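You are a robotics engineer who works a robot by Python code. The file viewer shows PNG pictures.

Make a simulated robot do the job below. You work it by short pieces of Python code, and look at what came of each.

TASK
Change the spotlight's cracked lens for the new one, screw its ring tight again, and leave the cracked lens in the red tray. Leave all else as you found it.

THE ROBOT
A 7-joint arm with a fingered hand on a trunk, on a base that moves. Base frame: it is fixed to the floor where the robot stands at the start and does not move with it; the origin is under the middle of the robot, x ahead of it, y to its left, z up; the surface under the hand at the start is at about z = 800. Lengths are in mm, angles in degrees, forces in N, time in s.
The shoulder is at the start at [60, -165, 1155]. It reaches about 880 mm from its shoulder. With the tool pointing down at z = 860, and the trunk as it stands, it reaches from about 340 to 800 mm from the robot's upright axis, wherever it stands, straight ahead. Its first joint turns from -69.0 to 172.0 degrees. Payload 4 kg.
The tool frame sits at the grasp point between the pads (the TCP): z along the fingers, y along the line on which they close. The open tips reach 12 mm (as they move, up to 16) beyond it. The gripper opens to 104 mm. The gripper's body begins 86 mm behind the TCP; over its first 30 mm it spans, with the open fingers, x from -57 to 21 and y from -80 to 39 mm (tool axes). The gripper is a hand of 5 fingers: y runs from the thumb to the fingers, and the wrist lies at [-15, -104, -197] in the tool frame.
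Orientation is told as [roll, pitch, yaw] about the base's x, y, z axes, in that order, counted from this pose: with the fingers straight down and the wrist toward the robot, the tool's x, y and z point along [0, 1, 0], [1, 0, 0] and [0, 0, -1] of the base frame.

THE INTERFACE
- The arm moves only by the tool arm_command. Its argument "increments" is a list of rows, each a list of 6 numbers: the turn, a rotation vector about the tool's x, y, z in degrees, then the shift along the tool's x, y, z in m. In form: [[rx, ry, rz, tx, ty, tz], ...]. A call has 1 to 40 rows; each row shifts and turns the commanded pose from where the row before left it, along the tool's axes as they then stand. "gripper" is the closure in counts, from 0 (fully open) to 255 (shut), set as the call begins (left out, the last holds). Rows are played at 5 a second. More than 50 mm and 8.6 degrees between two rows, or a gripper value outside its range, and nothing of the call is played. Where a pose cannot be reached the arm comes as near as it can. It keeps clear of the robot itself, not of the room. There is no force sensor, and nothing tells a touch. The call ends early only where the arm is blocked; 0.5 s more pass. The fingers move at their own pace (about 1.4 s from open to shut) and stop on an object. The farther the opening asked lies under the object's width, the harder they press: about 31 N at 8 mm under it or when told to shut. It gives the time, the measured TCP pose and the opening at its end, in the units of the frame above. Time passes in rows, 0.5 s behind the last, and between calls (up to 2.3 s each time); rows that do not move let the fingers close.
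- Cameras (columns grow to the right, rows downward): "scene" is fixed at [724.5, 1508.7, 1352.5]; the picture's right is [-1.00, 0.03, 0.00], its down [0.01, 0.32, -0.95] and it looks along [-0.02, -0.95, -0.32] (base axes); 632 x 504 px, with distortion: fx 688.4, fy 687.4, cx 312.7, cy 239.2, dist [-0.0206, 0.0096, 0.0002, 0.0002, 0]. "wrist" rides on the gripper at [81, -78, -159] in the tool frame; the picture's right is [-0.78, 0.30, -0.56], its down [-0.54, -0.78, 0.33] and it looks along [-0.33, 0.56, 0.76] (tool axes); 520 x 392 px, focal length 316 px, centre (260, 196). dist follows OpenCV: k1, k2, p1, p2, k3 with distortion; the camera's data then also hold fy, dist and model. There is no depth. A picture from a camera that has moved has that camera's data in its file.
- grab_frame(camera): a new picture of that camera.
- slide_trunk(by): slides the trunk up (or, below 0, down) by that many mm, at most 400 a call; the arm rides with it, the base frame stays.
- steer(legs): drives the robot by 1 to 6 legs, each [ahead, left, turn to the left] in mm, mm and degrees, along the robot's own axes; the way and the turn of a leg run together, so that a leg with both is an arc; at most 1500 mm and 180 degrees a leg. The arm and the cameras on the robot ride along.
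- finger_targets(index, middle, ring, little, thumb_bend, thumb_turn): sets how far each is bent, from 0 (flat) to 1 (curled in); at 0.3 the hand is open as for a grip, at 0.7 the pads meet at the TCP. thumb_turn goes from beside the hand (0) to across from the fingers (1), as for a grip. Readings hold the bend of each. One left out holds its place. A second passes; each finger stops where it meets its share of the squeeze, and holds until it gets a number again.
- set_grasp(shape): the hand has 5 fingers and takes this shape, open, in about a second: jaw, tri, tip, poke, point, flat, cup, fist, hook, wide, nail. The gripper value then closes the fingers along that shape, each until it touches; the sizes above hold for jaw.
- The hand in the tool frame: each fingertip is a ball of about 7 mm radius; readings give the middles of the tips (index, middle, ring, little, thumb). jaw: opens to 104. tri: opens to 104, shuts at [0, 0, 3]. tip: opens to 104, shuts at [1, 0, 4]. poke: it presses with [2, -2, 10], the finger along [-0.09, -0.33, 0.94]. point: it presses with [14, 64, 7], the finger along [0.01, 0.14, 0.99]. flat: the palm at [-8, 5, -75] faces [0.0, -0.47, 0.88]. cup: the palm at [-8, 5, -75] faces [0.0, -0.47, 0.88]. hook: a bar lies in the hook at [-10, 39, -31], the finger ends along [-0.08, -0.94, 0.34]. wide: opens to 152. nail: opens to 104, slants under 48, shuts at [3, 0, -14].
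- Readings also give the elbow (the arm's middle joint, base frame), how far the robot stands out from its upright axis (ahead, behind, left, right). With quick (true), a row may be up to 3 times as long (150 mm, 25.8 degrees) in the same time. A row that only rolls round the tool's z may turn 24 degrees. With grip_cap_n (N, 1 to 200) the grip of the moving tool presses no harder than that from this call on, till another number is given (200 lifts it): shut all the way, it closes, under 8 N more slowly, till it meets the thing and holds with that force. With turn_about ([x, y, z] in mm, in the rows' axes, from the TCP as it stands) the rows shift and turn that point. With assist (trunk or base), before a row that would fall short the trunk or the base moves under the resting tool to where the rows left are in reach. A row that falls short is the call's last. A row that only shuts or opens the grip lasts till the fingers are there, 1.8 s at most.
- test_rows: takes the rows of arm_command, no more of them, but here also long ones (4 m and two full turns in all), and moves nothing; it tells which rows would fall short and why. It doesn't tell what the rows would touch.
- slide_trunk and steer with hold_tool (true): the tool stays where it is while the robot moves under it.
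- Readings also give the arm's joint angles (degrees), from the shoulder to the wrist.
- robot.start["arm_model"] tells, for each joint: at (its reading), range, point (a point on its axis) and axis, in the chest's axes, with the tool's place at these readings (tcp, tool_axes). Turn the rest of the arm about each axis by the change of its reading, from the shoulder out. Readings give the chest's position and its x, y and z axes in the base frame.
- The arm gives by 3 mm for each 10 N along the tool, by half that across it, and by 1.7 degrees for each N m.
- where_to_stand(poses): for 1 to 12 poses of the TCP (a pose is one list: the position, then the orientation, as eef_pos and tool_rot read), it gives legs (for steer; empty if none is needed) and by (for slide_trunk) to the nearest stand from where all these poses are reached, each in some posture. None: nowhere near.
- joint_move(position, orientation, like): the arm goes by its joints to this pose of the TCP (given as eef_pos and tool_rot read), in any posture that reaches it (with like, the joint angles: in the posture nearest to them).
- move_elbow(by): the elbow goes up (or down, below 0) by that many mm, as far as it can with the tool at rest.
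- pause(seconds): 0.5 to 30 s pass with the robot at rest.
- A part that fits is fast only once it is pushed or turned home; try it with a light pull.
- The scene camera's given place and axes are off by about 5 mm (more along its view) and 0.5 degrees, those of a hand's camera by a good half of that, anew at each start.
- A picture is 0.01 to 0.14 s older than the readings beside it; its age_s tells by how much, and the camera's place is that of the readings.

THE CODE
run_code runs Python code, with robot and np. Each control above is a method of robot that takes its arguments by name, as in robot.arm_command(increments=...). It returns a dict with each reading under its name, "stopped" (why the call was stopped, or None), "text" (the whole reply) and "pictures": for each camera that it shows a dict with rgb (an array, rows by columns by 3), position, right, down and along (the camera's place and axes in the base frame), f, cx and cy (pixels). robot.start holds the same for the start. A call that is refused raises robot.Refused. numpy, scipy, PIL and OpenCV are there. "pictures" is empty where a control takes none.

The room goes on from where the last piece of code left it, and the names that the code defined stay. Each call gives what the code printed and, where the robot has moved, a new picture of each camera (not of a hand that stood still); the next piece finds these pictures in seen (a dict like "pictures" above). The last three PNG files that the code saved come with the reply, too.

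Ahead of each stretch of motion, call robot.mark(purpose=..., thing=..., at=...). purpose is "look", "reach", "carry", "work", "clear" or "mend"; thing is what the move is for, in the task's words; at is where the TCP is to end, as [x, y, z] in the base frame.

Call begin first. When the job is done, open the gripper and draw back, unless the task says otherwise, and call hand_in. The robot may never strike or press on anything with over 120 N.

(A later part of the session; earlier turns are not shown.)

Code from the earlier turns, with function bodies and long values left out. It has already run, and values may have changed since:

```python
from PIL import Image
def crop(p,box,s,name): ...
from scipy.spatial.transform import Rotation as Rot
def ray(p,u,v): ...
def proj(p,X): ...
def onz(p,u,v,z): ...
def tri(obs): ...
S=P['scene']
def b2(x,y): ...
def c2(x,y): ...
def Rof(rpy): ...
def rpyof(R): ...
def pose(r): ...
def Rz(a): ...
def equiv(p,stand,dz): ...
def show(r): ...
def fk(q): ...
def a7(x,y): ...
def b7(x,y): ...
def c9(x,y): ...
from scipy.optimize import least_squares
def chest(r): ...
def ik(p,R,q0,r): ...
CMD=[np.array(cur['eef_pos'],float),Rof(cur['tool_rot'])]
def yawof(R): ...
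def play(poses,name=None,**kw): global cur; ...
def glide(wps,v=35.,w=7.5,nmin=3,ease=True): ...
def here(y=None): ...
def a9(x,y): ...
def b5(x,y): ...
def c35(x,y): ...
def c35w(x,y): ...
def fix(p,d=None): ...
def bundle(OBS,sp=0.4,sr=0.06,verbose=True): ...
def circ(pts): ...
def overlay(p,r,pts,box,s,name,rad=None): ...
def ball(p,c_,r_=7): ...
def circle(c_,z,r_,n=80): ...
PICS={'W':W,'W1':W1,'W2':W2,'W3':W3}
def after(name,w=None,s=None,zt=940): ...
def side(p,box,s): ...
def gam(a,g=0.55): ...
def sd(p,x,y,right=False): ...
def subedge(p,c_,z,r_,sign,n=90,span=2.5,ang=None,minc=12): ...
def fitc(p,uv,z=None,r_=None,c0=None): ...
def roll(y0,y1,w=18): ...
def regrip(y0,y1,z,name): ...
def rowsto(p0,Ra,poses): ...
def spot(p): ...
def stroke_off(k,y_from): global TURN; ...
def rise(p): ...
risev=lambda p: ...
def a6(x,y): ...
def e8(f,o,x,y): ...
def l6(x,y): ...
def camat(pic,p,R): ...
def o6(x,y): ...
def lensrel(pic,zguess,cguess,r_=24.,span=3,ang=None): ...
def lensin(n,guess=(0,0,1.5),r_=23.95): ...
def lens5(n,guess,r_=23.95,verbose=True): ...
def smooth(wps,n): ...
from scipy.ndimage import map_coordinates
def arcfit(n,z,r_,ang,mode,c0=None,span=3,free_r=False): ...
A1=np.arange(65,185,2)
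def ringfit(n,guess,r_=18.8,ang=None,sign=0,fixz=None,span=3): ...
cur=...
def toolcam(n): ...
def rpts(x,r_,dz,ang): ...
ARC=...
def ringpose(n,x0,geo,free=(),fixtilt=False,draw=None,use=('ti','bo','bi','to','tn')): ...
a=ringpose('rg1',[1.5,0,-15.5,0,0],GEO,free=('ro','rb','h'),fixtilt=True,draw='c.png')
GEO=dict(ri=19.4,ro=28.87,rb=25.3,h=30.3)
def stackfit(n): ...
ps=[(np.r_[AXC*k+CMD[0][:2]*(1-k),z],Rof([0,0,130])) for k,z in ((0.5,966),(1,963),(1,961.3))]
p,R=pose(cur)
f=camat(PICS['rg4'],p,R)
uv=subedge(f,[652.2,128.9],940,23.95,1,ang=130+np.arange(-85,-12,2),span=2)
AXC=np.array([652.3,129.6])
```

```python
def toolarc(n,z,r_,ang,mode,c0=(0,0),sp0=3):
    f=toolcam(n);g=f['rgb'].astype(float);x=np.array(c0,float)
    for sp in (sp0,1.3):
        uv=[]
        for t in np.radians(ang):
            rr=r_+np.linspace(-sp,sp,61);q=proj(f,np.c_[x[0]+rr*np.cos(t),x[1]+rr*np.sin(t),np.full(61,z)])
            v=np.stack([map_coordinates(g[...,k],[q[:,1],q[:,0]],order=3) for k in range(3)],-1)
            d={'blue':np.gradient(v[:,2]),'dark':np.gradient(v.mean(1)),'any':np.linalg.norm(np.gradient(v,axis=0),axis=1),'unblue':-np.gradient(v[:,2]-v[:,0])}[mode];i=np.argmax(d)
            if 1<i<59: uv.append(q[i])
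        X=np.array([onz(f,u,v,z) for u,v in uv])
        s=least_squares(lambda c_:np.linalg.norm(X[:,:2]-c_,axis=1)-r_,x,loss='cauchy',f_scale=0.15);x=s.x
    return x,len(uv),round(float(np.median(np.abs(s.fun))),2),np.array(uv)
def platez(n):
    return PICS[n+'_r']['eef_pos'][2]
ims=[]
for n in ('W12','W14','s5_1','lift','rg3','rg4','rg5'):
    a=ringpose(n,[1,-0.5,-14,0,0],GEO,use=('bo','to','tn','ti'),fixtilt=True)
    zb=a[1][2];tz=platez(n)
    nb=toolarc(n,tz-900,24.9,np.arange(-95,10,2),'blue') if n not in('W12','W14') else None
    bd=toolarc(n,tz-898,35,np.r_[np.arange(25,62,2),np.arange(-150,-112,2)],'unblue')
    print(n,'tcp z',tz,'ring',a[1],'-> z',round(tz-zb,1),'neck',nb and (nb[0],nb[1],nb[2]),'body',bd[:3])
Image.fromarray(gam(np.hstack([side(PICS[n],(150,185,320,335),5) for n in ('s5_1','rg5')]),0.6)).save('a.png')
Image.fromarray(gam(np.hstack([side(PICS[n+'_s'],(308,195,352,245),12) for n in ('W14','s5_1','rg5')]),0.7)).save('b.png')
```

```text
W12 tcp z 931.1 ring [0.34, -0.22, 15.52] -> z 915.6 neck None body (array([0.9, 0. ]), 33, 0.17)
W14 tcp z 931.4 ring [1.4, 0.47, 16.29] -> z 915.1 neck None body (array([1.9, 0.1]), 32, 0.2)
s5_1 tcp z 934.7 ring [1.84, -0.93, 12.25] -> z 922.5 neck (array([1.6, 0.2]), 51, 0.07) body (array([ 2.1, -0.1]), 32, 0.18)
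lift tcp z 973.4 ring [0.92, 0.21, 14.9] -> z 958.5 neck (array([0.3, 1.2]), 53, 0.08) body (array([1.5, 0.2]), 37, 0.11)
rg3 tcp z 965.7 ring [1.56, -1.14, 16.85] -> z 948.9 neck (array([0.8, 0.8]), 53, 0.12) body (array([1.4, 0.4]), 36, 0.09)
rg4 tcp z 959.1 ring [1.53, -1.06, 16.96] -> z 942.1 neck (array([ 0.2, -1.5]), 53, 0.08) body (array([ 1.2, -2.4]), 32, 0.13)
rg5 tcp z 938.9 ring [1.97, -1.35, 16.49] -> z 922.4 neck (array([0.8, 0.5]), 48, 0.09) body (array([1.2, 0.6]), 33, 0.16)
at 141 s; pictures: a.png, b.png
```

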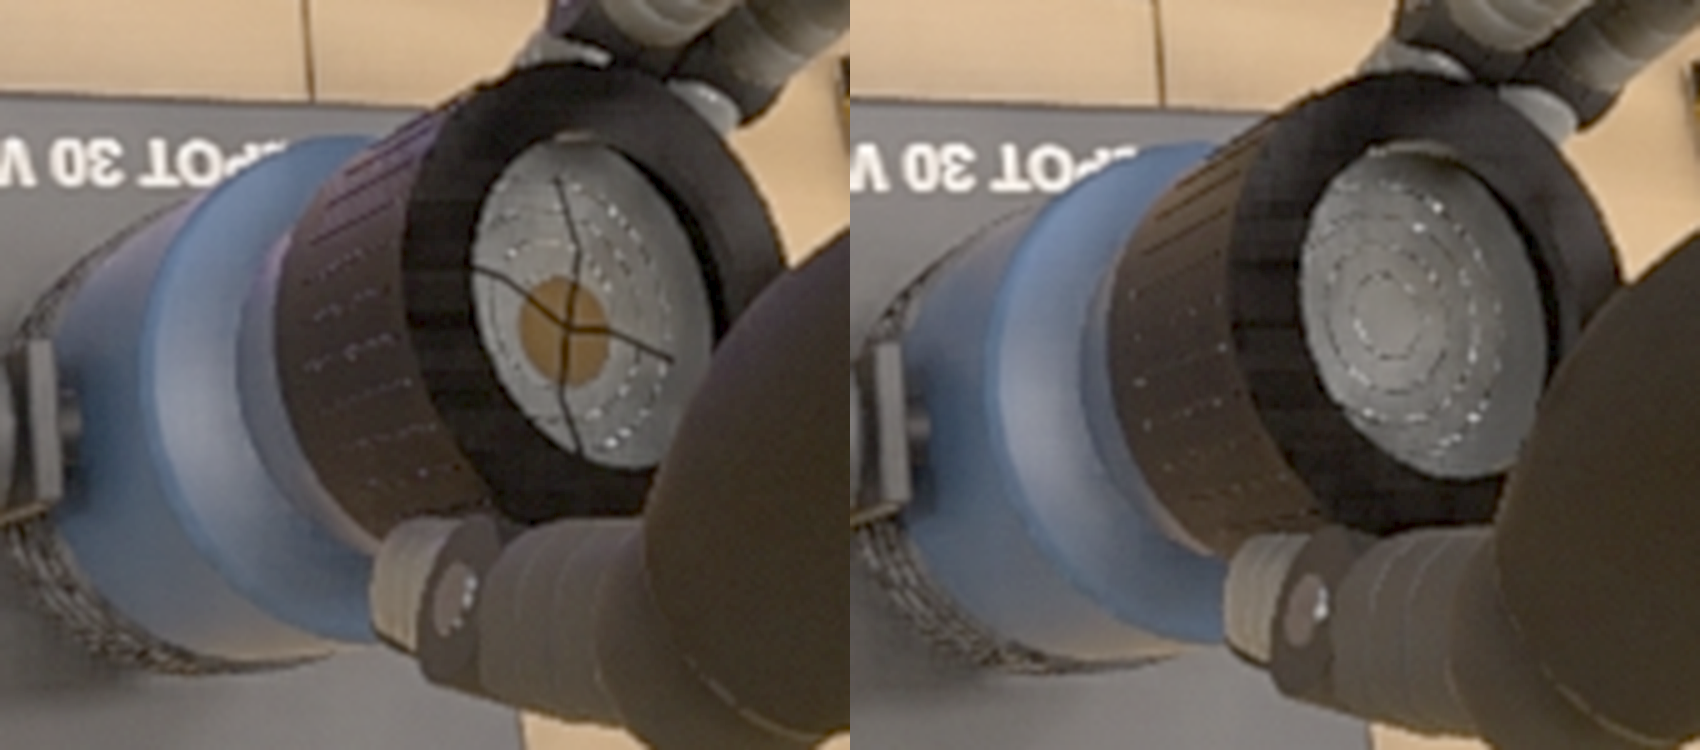

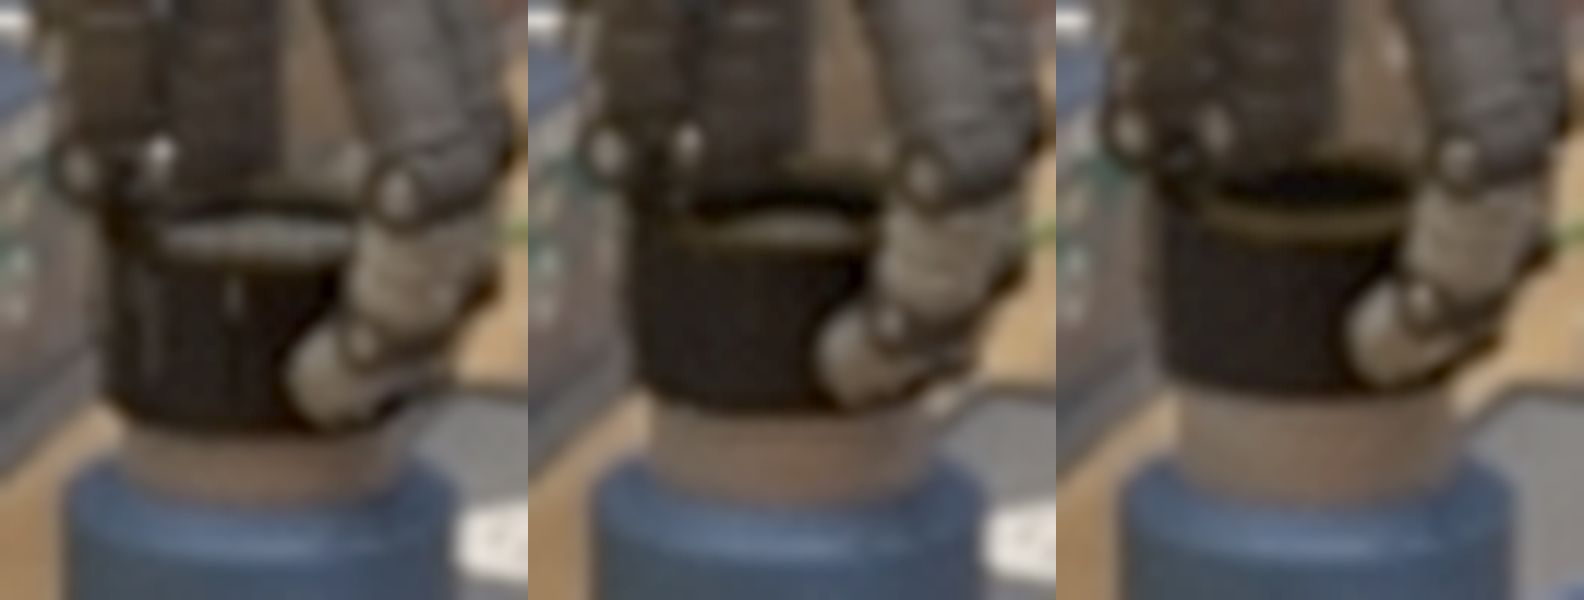

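```python
c0=CMD[0].copy()
AXC=c0[:2]+[-0.3,2.1]
ps=[(np.r_[c0[:2]+np.array([-0.3,2.1])*k,z],Rof([0,0,130])) for k,z in ((0.4,940),(1,940.3),(1,939),(1,937))]
r=play(ps,'slide over')
after('rg6')
n='rg6';a=ringpose(n,[1,-0.5,-14,0,0],GEO,use=('bo','to','tn','ti'),fixtilt=True);tz=platez(n)
print(a[1],toolarc(n,tz-900,24.9,np.arange(-95,10,2),'blue')[:3],toolarc(n,tz-898,35,np.r_[np.arange(25,62,2),np.arange(-150,-112,2)],'unblue')[:3])
Image.fromarray(gam(np.hstack([side(PICS[n],(150,185,320,335),5) for n in ('s5_1','rg6')]),0.6)).save('a.png')
Image.fromarray(gam(np.hstack([side(PICS[n+'_s'],(308,195,352,245),12) for n in ('W14','rg5','rg6')]),0.7)).save('b.png')
```

```text
slide over | stopped None | t 141.9 pos [653.3, 131.1, 933.9] rot [-0.1, 0.1, 129.7] err [ 1.  -0.6 -3.1] [-0.  -0.1 -0.3] gap 40.4
   q [82.8, 19.4, -78.7, 55.5, 113.6, -108.2, -109.9] elbow [412.3, 12.5, 1116.7] tips [[8.6, 29.7, 4.0], [-7.6, 29.4, 3.5], [-24.3, -4.9, -64.7], [-36.6, -5.0, -71.3], [1.6, -34.4, 3.0]]
[2.85, -1.49, 16.73] (array([0.2, 1.4]), 46, 0.24) (array([ 2.8, -1.7]), 31, 0.27)
at 142 s; pictures: scene, wrist, a.png, b.png
```

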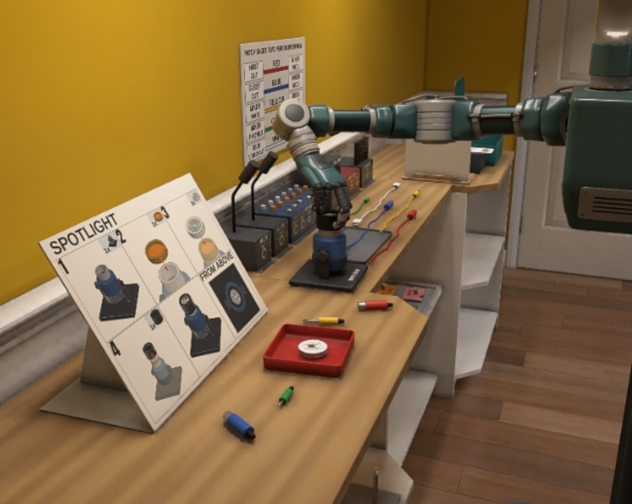

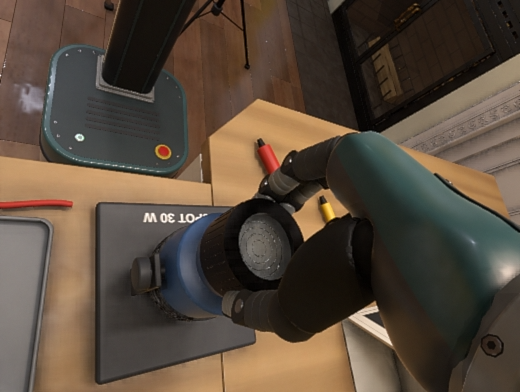

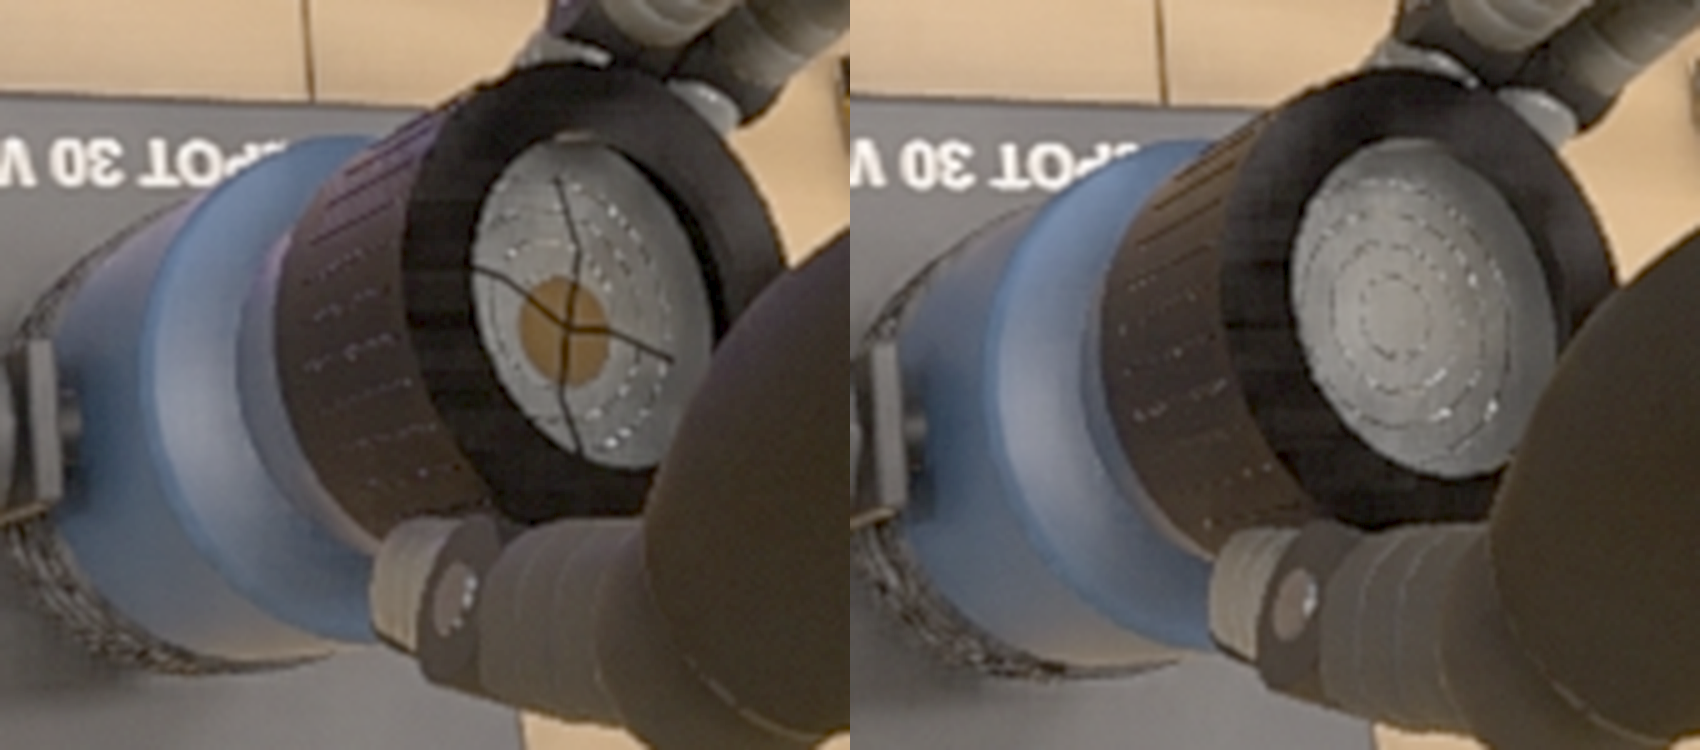

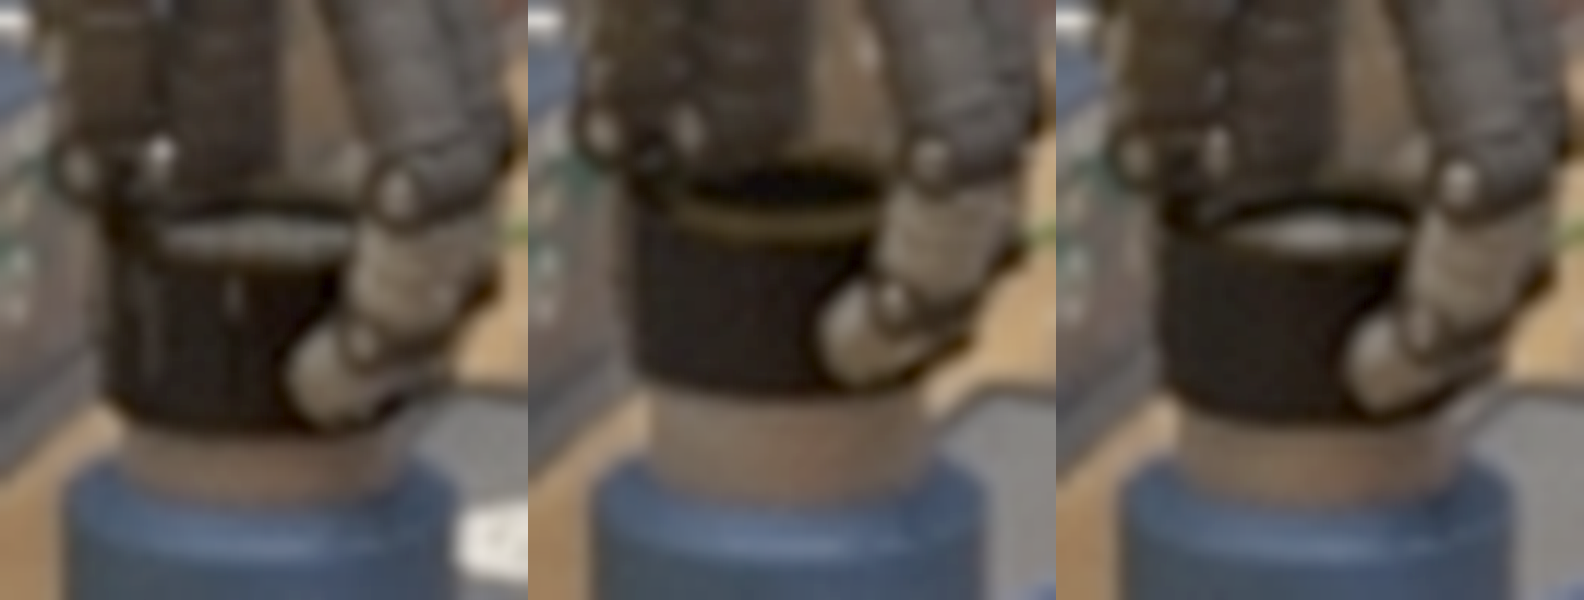

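```python
def botedge(s):
    g=s['rgb'].astype(float)[:,:,0]
    col=g[224:238,321:331]
    ys=[]
    for c_ in col.T:
        v=map_coordinates(c_,[np.arange(0,13.01,0.02)],order=3,mode='nearest')
        i=np.argmax(np.gradient(v)[100:550])+100
        lo_,hi_=v[i-90],v[i+90];j=i-90+np.argmax(v[i-90:i+90]>(lo_+hi_)/2);ys.append(j*0.02)
    return 224+np.median(ys),224+np.mean(ys)
for n,t in [('W4',30),('W6',210),('W9',313),('W10',420),('W11',550),('W12',660),('W13',760),('W14',900),('s5_0',1020),('s5_1',0),('rg5',0),('rg6',0)]:
    print(n,round(t/240,2),np.round(botedge(PICS[n+'_s']),2).tolist())
print('start',np.round(botedge(S),2).tolist())
OFF=np.array([2.2,-1.4,0])
def orbit(y,z,c_): 
    R=Rof([0,0,y]);return (np.r_[c_,z]-R@OFF,R)
cA=(CMD[0]+CMD[1]@OFF)[:2];cB=np.array([652.3,129.]);print(cA)
robot.mark(purpose='work',thing="spotlight's ring",at=[*cB,931.5])
ys=roll(130,10,7.8)
ps=[orbit(130,934.8,cA),orbit(130,933,cA)]+[orbit(y,933-0.5*(130-y)/120,cA+(cB-cA)*(130-y)/120) for y in ys]
r=play(ps,'on1a');DOWN=120
after('on1a');print(np.round(botedge(PICS['on1a_s']),2).tolist())
```

```text
W4 0.12 [232.86, 232.76]
W6 0.88 [232.57, 232.77]
W9 1.3 [232.47, 232.39]
W10 1.75 [232.16, 232.25]
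W11 2.29 [232.11, 231.94]
W12 2.75 [231.72, 231.71]
W13 3.17 [231.6, 231.52]
W14 3.75 [231.34, 231.22]
s5_0 4.25 [231.23, 231.03]
s5_1 0.0 [229.44, 229.32]
rg5 0.0 [228.1, 227.94]
rg6 0.0 [230.35, 230.19]
start [232.94, 232.91]
[651.5 129.2]
on1a | stopped None | t 146.2 pos [654.7, 126.1, 932.1] rot [-0.1, -0.2, 9.9] err [ 0.6 -1.  -0.4] [-0.1 -0.2 -0.1] gap 40.2
   q [84.5, 46.1, -87.5, 107.0, 65.3, -57.9, 34.9] elbow [288.7, -87.2, 1132.4] tips [[8.6, 29.7, 4.0], [-6.6, 28.8, 3.9], [-24.3, -4.9, -64.7], [-36.6, -5.0, -71.3], [-0.3, -33.7, 3.5]]
[231.33, 231.15]
at 146 s; pictures: scene, wrist, a.png, b.png
```

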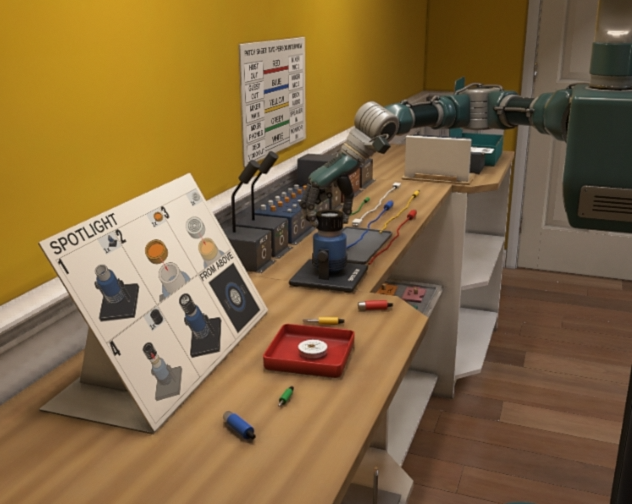

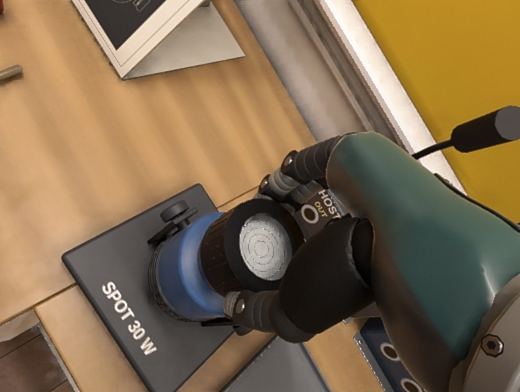

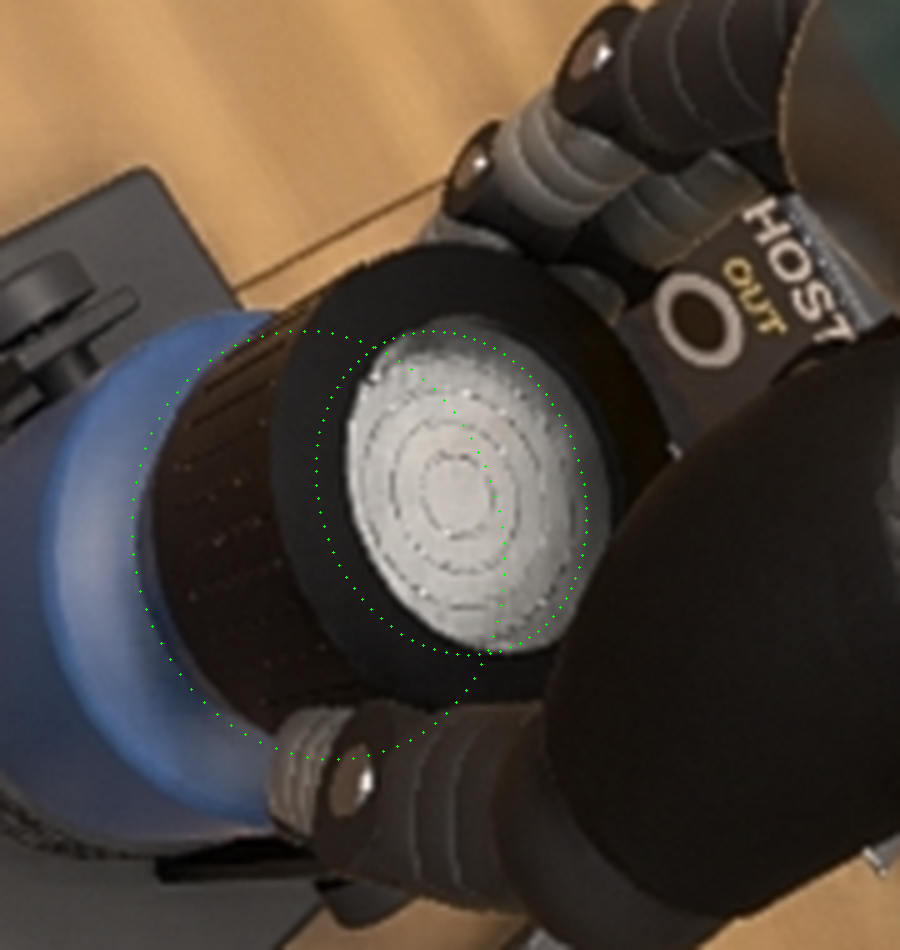

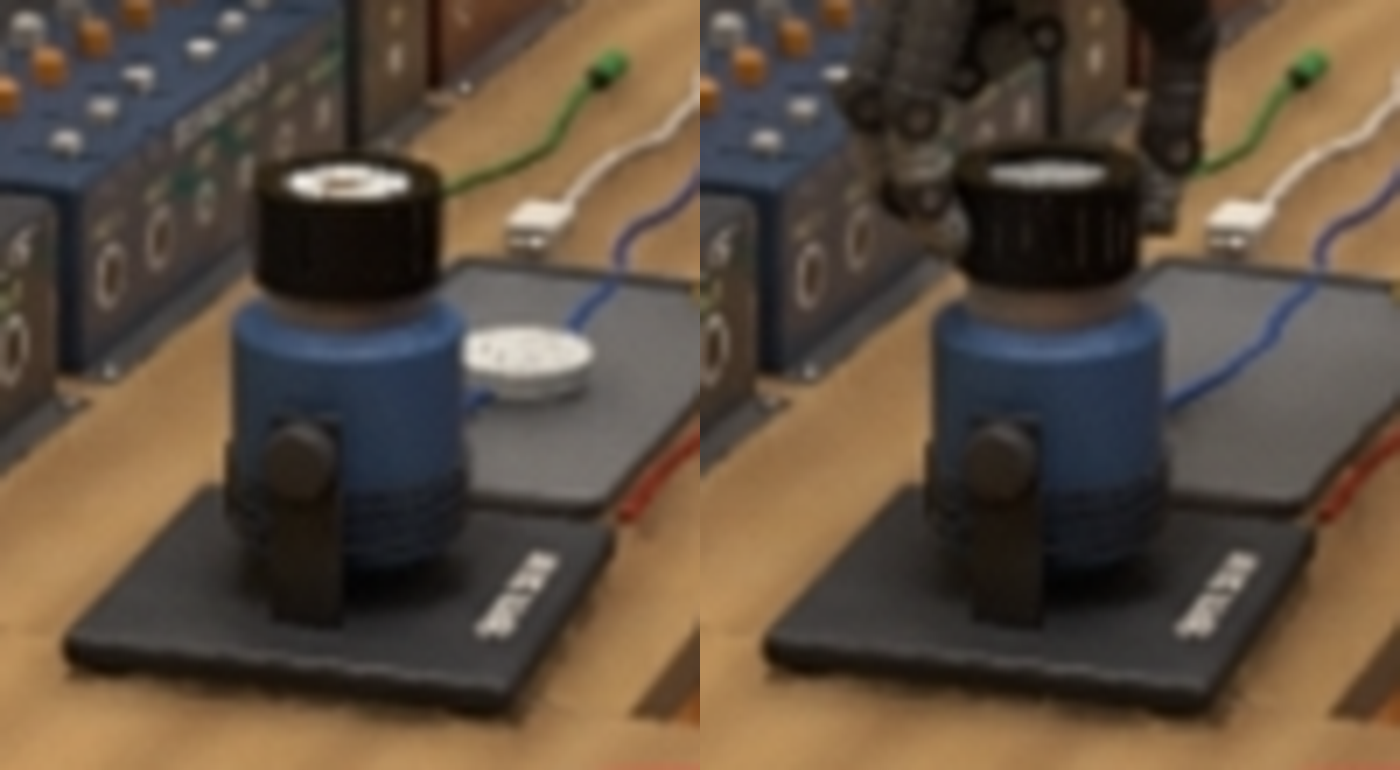

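```python
def gap(n): return round((232.9-botedge(PICS[n+'_s'])[1])/0.443,2)
ys=roll(10,-110,7.8)
robot.mark(purpose='work',thing="spotlight's ring",at=[*cB,931])
ps=[orbit(y,932.5-0.5*(10-y)/120,cB) for y in ys]
r=play(ps,'on1b');DOWN+=120
after('on1b');print(DOWN,gap('on1b'))
```

```text
on1b | stopped None | t 150.2 pos [650.2, 127.2, 932.1] rot [0.0, 0.1, -110.3] err [ 0.4 -1.2  0.1] [ 0.1 -0.  -0.3] gap 40.9
   q [98.5, 14.6, -106.2, 82.1, 83.5, -110.5, 152.4] elbow [426.8, 33.1, 1197.8] tips [[8.6, 29.7, 4.0], [-9.2, 29.2, 4.1], [-24.3, -4.9, -64.7], [-36.6, -5.0, -71.3], [-0.3, -33.7, 3.5]]
240 3.04
at 150 s; pictures: scene, wrist, a.png, b.png
```

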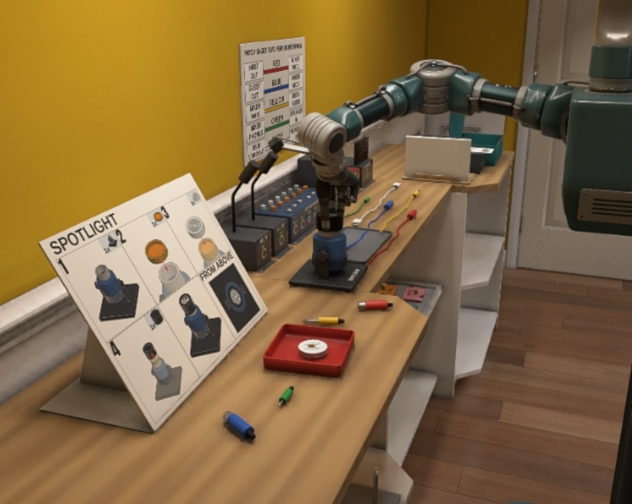

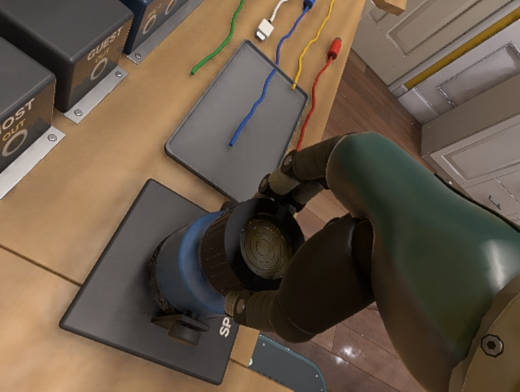

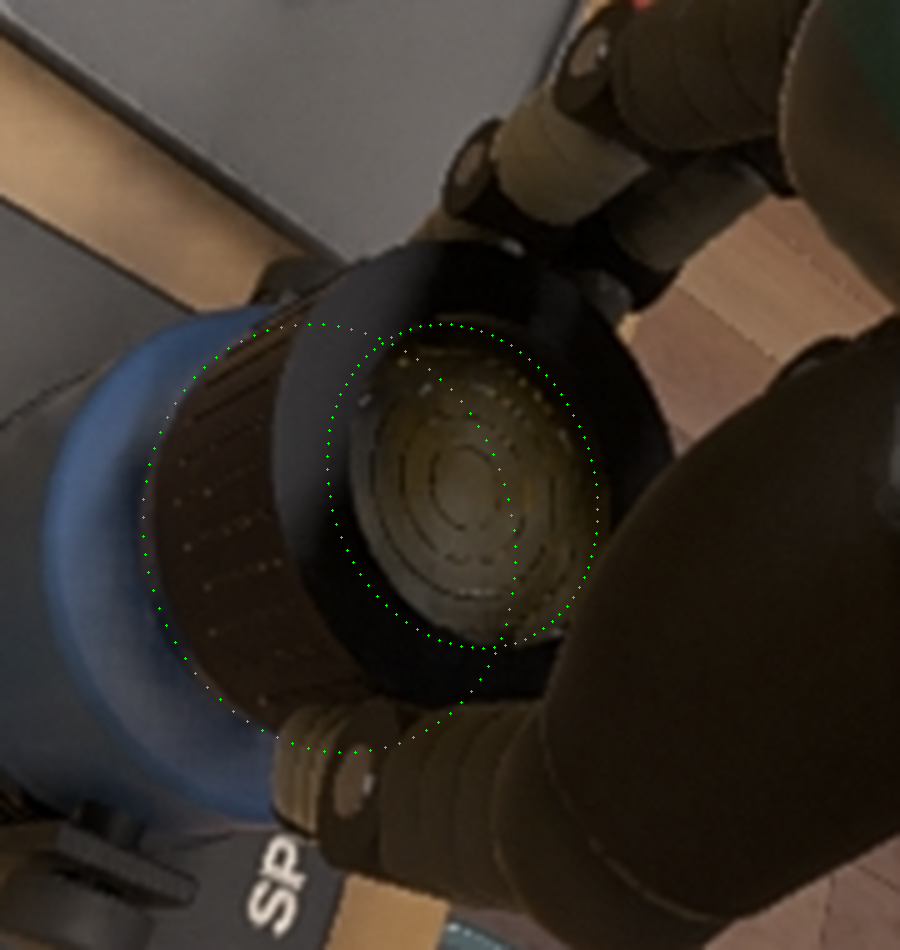

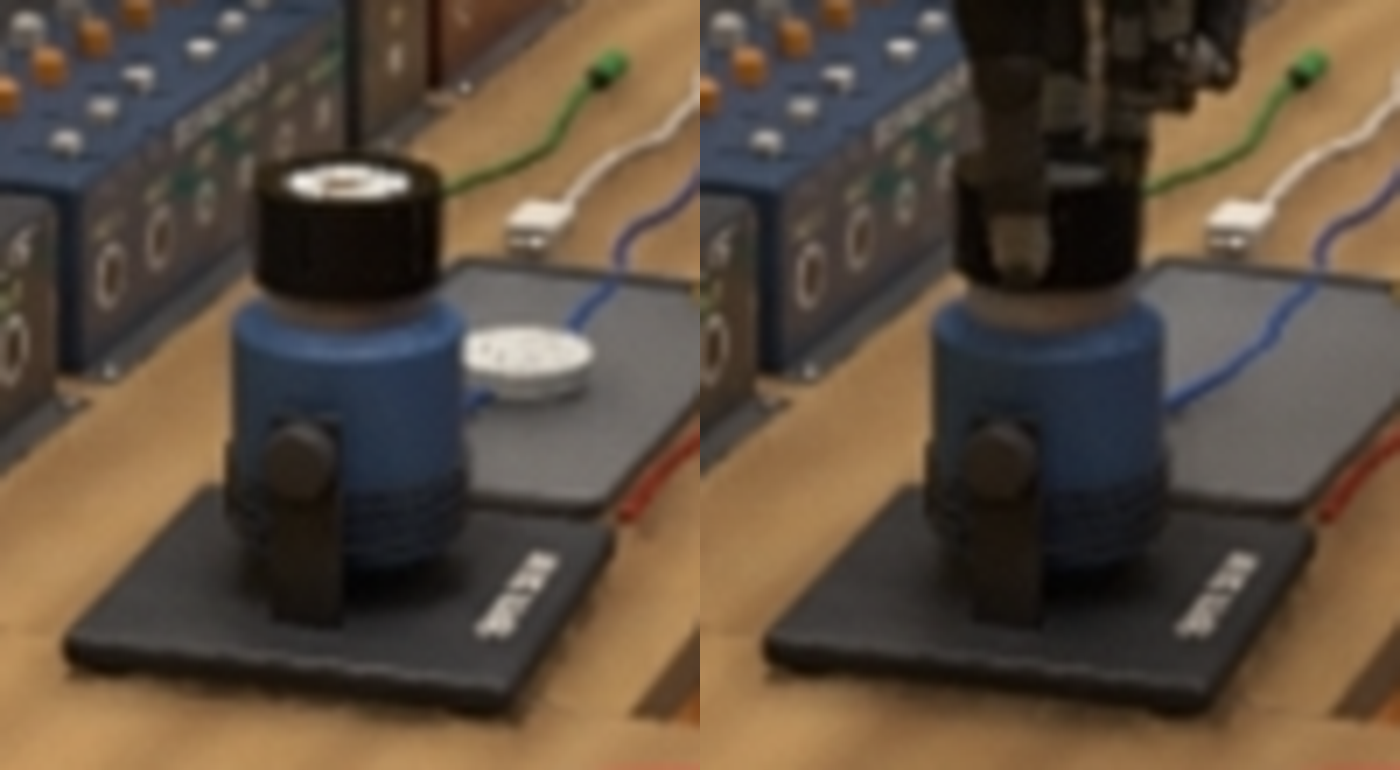

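```python
AX=np.array([652.3,129.3])
def stroke_on(k,y_from,y_to=-110,y_start=130):
    global DOWN
    z=929.5+4.5-DOWN/240
    r=regrip(y_from,y_start,z,'t%d'%k)
    pm,Rm=pose(r)
    after('t%d_open'%k);print('  gap',gap('t%d_open'%k),'expected',4.5-DOWN/240)
    if r['stopped'] is not None or np.linalg.norm((pm-CMD[0])[:2])>3: return 'odd'
    r=play([(CMD[0].copy(),CMD[1].copy())],'grip t%d'%k,gripper=255)
    dz=(y_start-y_to)/240
    robot.mark(purpose='work',thing="spotlight's ring",at=[*AX,z-dz-2])
    ps=[(np.r_[AX,z-(y_start-y)/240],Rof([0,0,y])) for y in roll(y_start,y_to,7.8)]
    r=play(ps,'on%d'%k);DOWN+=y_start-y_to
    after('on%d'%k);print('  DOWN',DOWN,'gap',gap('on%d'%k))
    lag=(r['tool_rot'][2]-y_to+180)%360-180
    return 'ok' if r['stopped'] is None and abs(lag)<0.9 else 'lag %.1f'%lag
s_=stroke_on(2,-110);print(s_)
if s_=='ok': print(stroke_on(3,-110))
```

```text
t2 back | stopped None | t 155.3 pos [651.8, 129.4, 931.8] rot [-0.2, -0.3, 130.1] err [-0.5  0.1 -1.2] [0.4 0.  0.1] gap 83.7
   q [89.8, 20.0, -94.0, 55.2, 125.7, -102.7, -114.1] elbow [408.2, 8.9, 1151.2] tips [[9.2, 48.9, 3.6], [-8.4, 49.9, 4.2], [-25.2, -7.4, -55.1], [-37.1, -8.2, -61.6], [0.1, -50.6, 3.1]]
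  gap 3.38 expected 3.5
grip t2 | stopped None | t 157.0 pos [651.7, 129.3, 932.3] rot [-0.1, -0.2, 129.8] err [-0.6  0.  -0.7] [ 0.2  0.1 -0.2] gap 52.5
   q [89.8, 20.0, -94.1, 55.2, 125.7, -102.7, -113.8] elbow [408.2, 8.9, 1151.2] tips [[9.7, 32.2, 3.6], [-9.2, 32.8, 4.5], [-25.2, -7.4, -55.1], [-37.1, -8.2, -61.6], [-0.2, -36.3, 3.6]]
on2 | stopped None | t 164.0 pos [651.4, 127.9, 931.1] rot [0.0, -0.1, -110.7] err [-0.9 -1.4 -0.9] [-0.1  0.  -0.7] gap 41.4
   q [102.2, 12.9, -111.8, 81.4, 88.1, -106.7, 152.9] elbow [429.6, 45.1, 1216.2] tips [[9.8, 30.6, 3.1], [-9.0, 30.7, 4.4], [-24.5, -3.6, -65.8], [-37.2, -5.3, -70.5], [1.1, -33.2, 3.2]]
  DOWN 480 gap 2.13
ok
t3 back | stopped None | t 169.2 pos [651.5, 128.6, 932.6] rot [-0.1, -0.3, 129.7] err [-0.8 -0.7  0.6] [ 0.3  0.1 -0.3] gap 82.5
   q [89.7, 19.8, -94.5, 54.9, 125.8, -102.4, -114.2] elbow [411.7, 9.3, 1154.2] tips [[8.6, 49.1, 3.5], [-9.5, 48.9, 3.7], [-24.9, -7.1, -54.8], [-36.2, -8.8, -61.8], [0.4, -49.2, 3.0]]
  gap 2.41 expected 2.5
grip t3 | stopped None | t 170.9 pos [651.8, 128.1, 932.4] rot [0.1, -0.2, 129.6] err [-0.5 -1.2  0.4] [ 0.1  0.2 -0.4] gap 48.4
   q [89.7, 19.8, -94.6, 54.9, 125.7, -102.3, -114.0] elbow [413.1, 6.3, 1155.4] tips [[8.8, 30.9, 3.8], [-9.5, 30.6, 4.6], [-25.5, -6.3, -57.3], [-35.6, -7.8, -64.1], [-0.4, -34.4, 2.9]]
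on3 | stopped None | t 177.8 pos [652.6, 127.4, 931.6] rot [0.3, -0.4, -110.5] err [ 0.3 -1.9  0.6] [-0.5 -0.1 -0.5] gap 41.3
   q [104.0, 12.1, -114.8, 81.5, 90.1, -104.3, 152.9] elbow [433.2, 46.1, 1225.6] tips [[8.8, 30.0, 4.4], [-9.5, 30.6, 4.6], [-25.3, -3.7, -65.9], [-37.1, -5.4, -71.4], [0.5, -32.4, 3.0]]
  DOWN 720 gap 1.4
ok
at 178 s; pictures: scene, wrist, a.png, b.png
```

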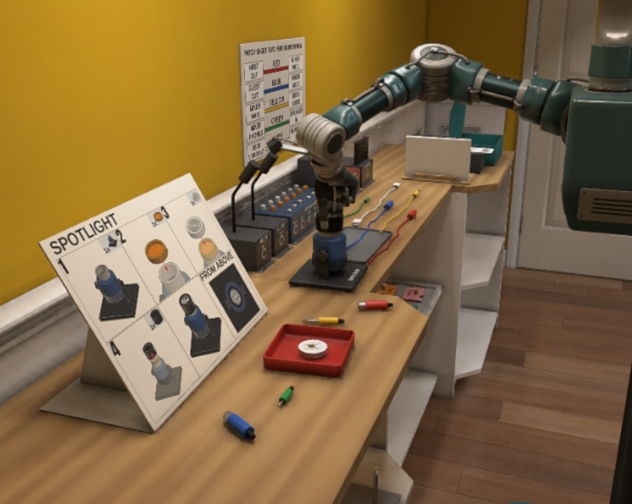

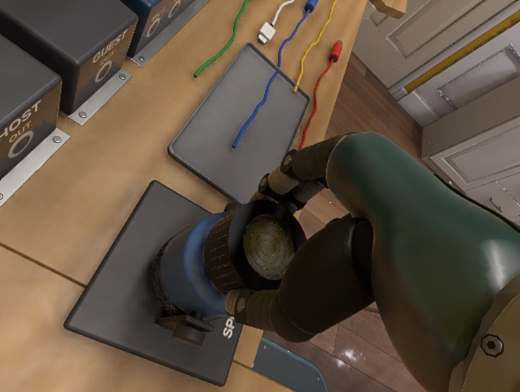

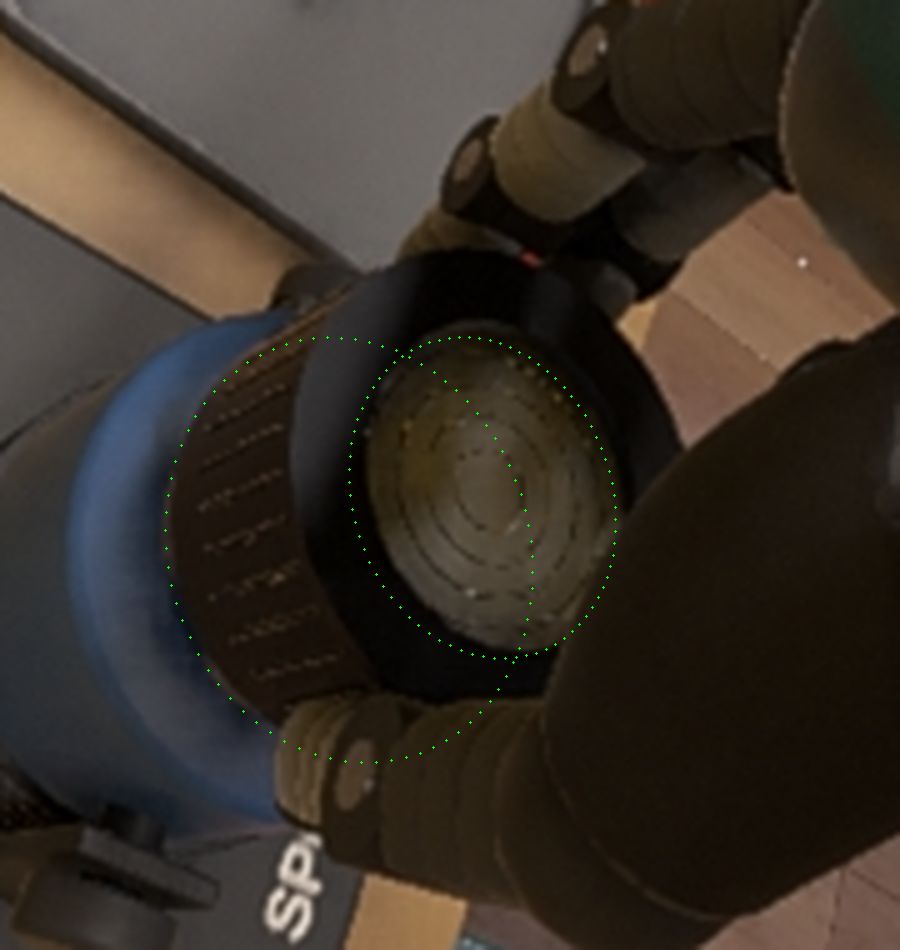

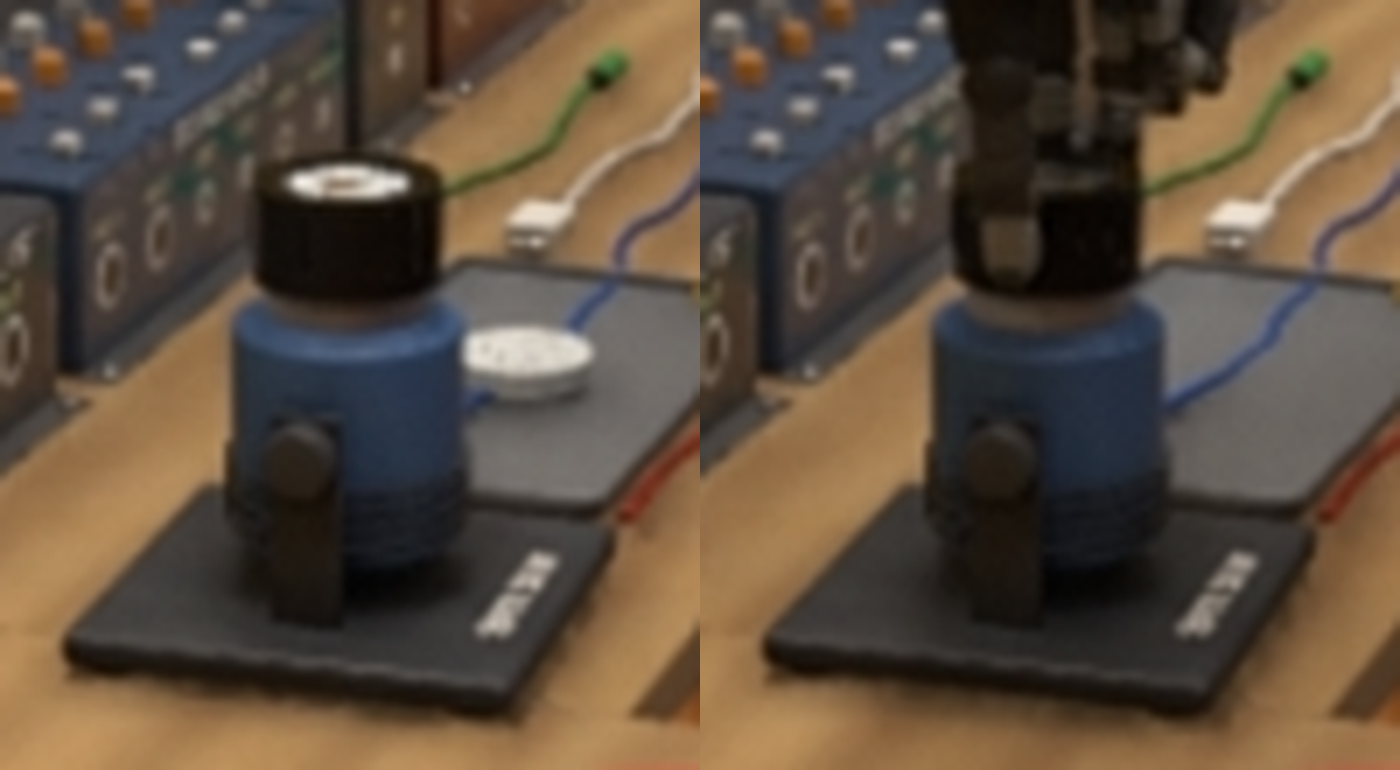

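```python
def stroke_on(k,y_from,y_to=-110,y_start=130):
    global DOWN
    z=927.5+4.5-DOWN/240
    r=regrip(y_from,y_start,z,'t%d'%k)
    pm,Rm=pose(r)
    after('t%d_open'%k);print('  gap',gap('t%d_open'%k),'expected',4.5-DOWN/240)
    if r['stopped'] is not None or np.linalg.norm((pm-CMD[0])[:2])>3: return 'odd'
    r=play([(CMD[0].copy(),CMD[1].copy())],'grip t%d'%k,gripper=255)
    PICS['t%d_grip'%k]=robot.grab_frame(camera='wrist')['pictures']['wrist'];PICS['t%d_grip_r'%k]=cur
    dz=(y_start-y_to)/240
    robot.mark(purpose='work',thing="spotlight's ring",at=[*AX,z-dz])
    ps=[(np.r_[AX,z-(y_start-y)/240],Rof([0,0,y])) for y in roll(y_start,y_to,7.8)]
    r=play(ps,'on%d'%k);DOWN+=y_start-y_to
    after('on%d'%k);print('  DOWN',DOWN,'gap',gap('on%d'%k))
    lag=(r['tool_rot'][2]-y_to+180)%360-180
    return 'ok' if r['stopped'] is None and abs(lag)<0.9 else 'lag %.1f'%lag
print(stroke_on(4,-110))
Image.fromarray(gam(np.hstack([side(PICS[n],(200,190,310,310),7) for n in ('t4_grip','on4')]),0.5)).save('c.png')
```

```text
t4 back | stopped None | t 183.1 pos [651.2, 128.2, 929.9] rot [-0.1, -0.4, 129.5] err [-1.1 -1.1  0.9] [ 0.4  0.2 -0.5] gap 83.8
   q [89.6, 19.9, -94.2, 54.9, 125.7, -102.6, -114.0] elbow [410.9, 9.2, 1150.0] tips [[9.2, 49.3, 3.2], [-7.4, 49.5, 4.0], [-25.4, -7.2, -56.2], [-35.5, -8.2, -62.2], [-0.4, -49.9, 2.9]]
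  gap 1.49 expected 1.5
grip t4 | stopped None | t 184.9 pos [651.7, 128.5, 929.7] rot [0.1, -0.3, 129.4] err [-0.6 -0.8  0.7] [ 0.2  0.3 -0.6] gap 44.8
   q [89.6, 19.8, -94.2, 54.8, 125.6, -102.5, -113.8] elbow [410.9, 9.2, 1150.0] tips [[9.9, 30.8, 3.5], [-8.9, 29.3, 3.8], [-24.7, -6.7, -59.2], [-36.1, -7.9, -65.1], [-1.6, -33.7, 3.2]]
on4 | stopped None | t 191.9 pos [653.0, 127.5, 929.4] rot [0.3, 0.0, -110.9] err [ 0.7 -1.8  1.4] [-0.1 -0.3 -0.9] gap 41.1
   q [103.5, 12.4, -114.4, 81.5, 89.9, -104.5, 153.1] elbow [430.7, 44.9, 1224.8] tips [[7.6, 31.1, 4.0], [-8.9, 29.3, 3.8], [-24.5, -3.8, -65.3], [-36.9, -5.5, -71.0], [-0.1, -34.0, 2.9]]
  DOWN 960 gap 0.09
lag -0.9
at 192 s; pictures: scene, wrist, a.png, b.png, c.png
```

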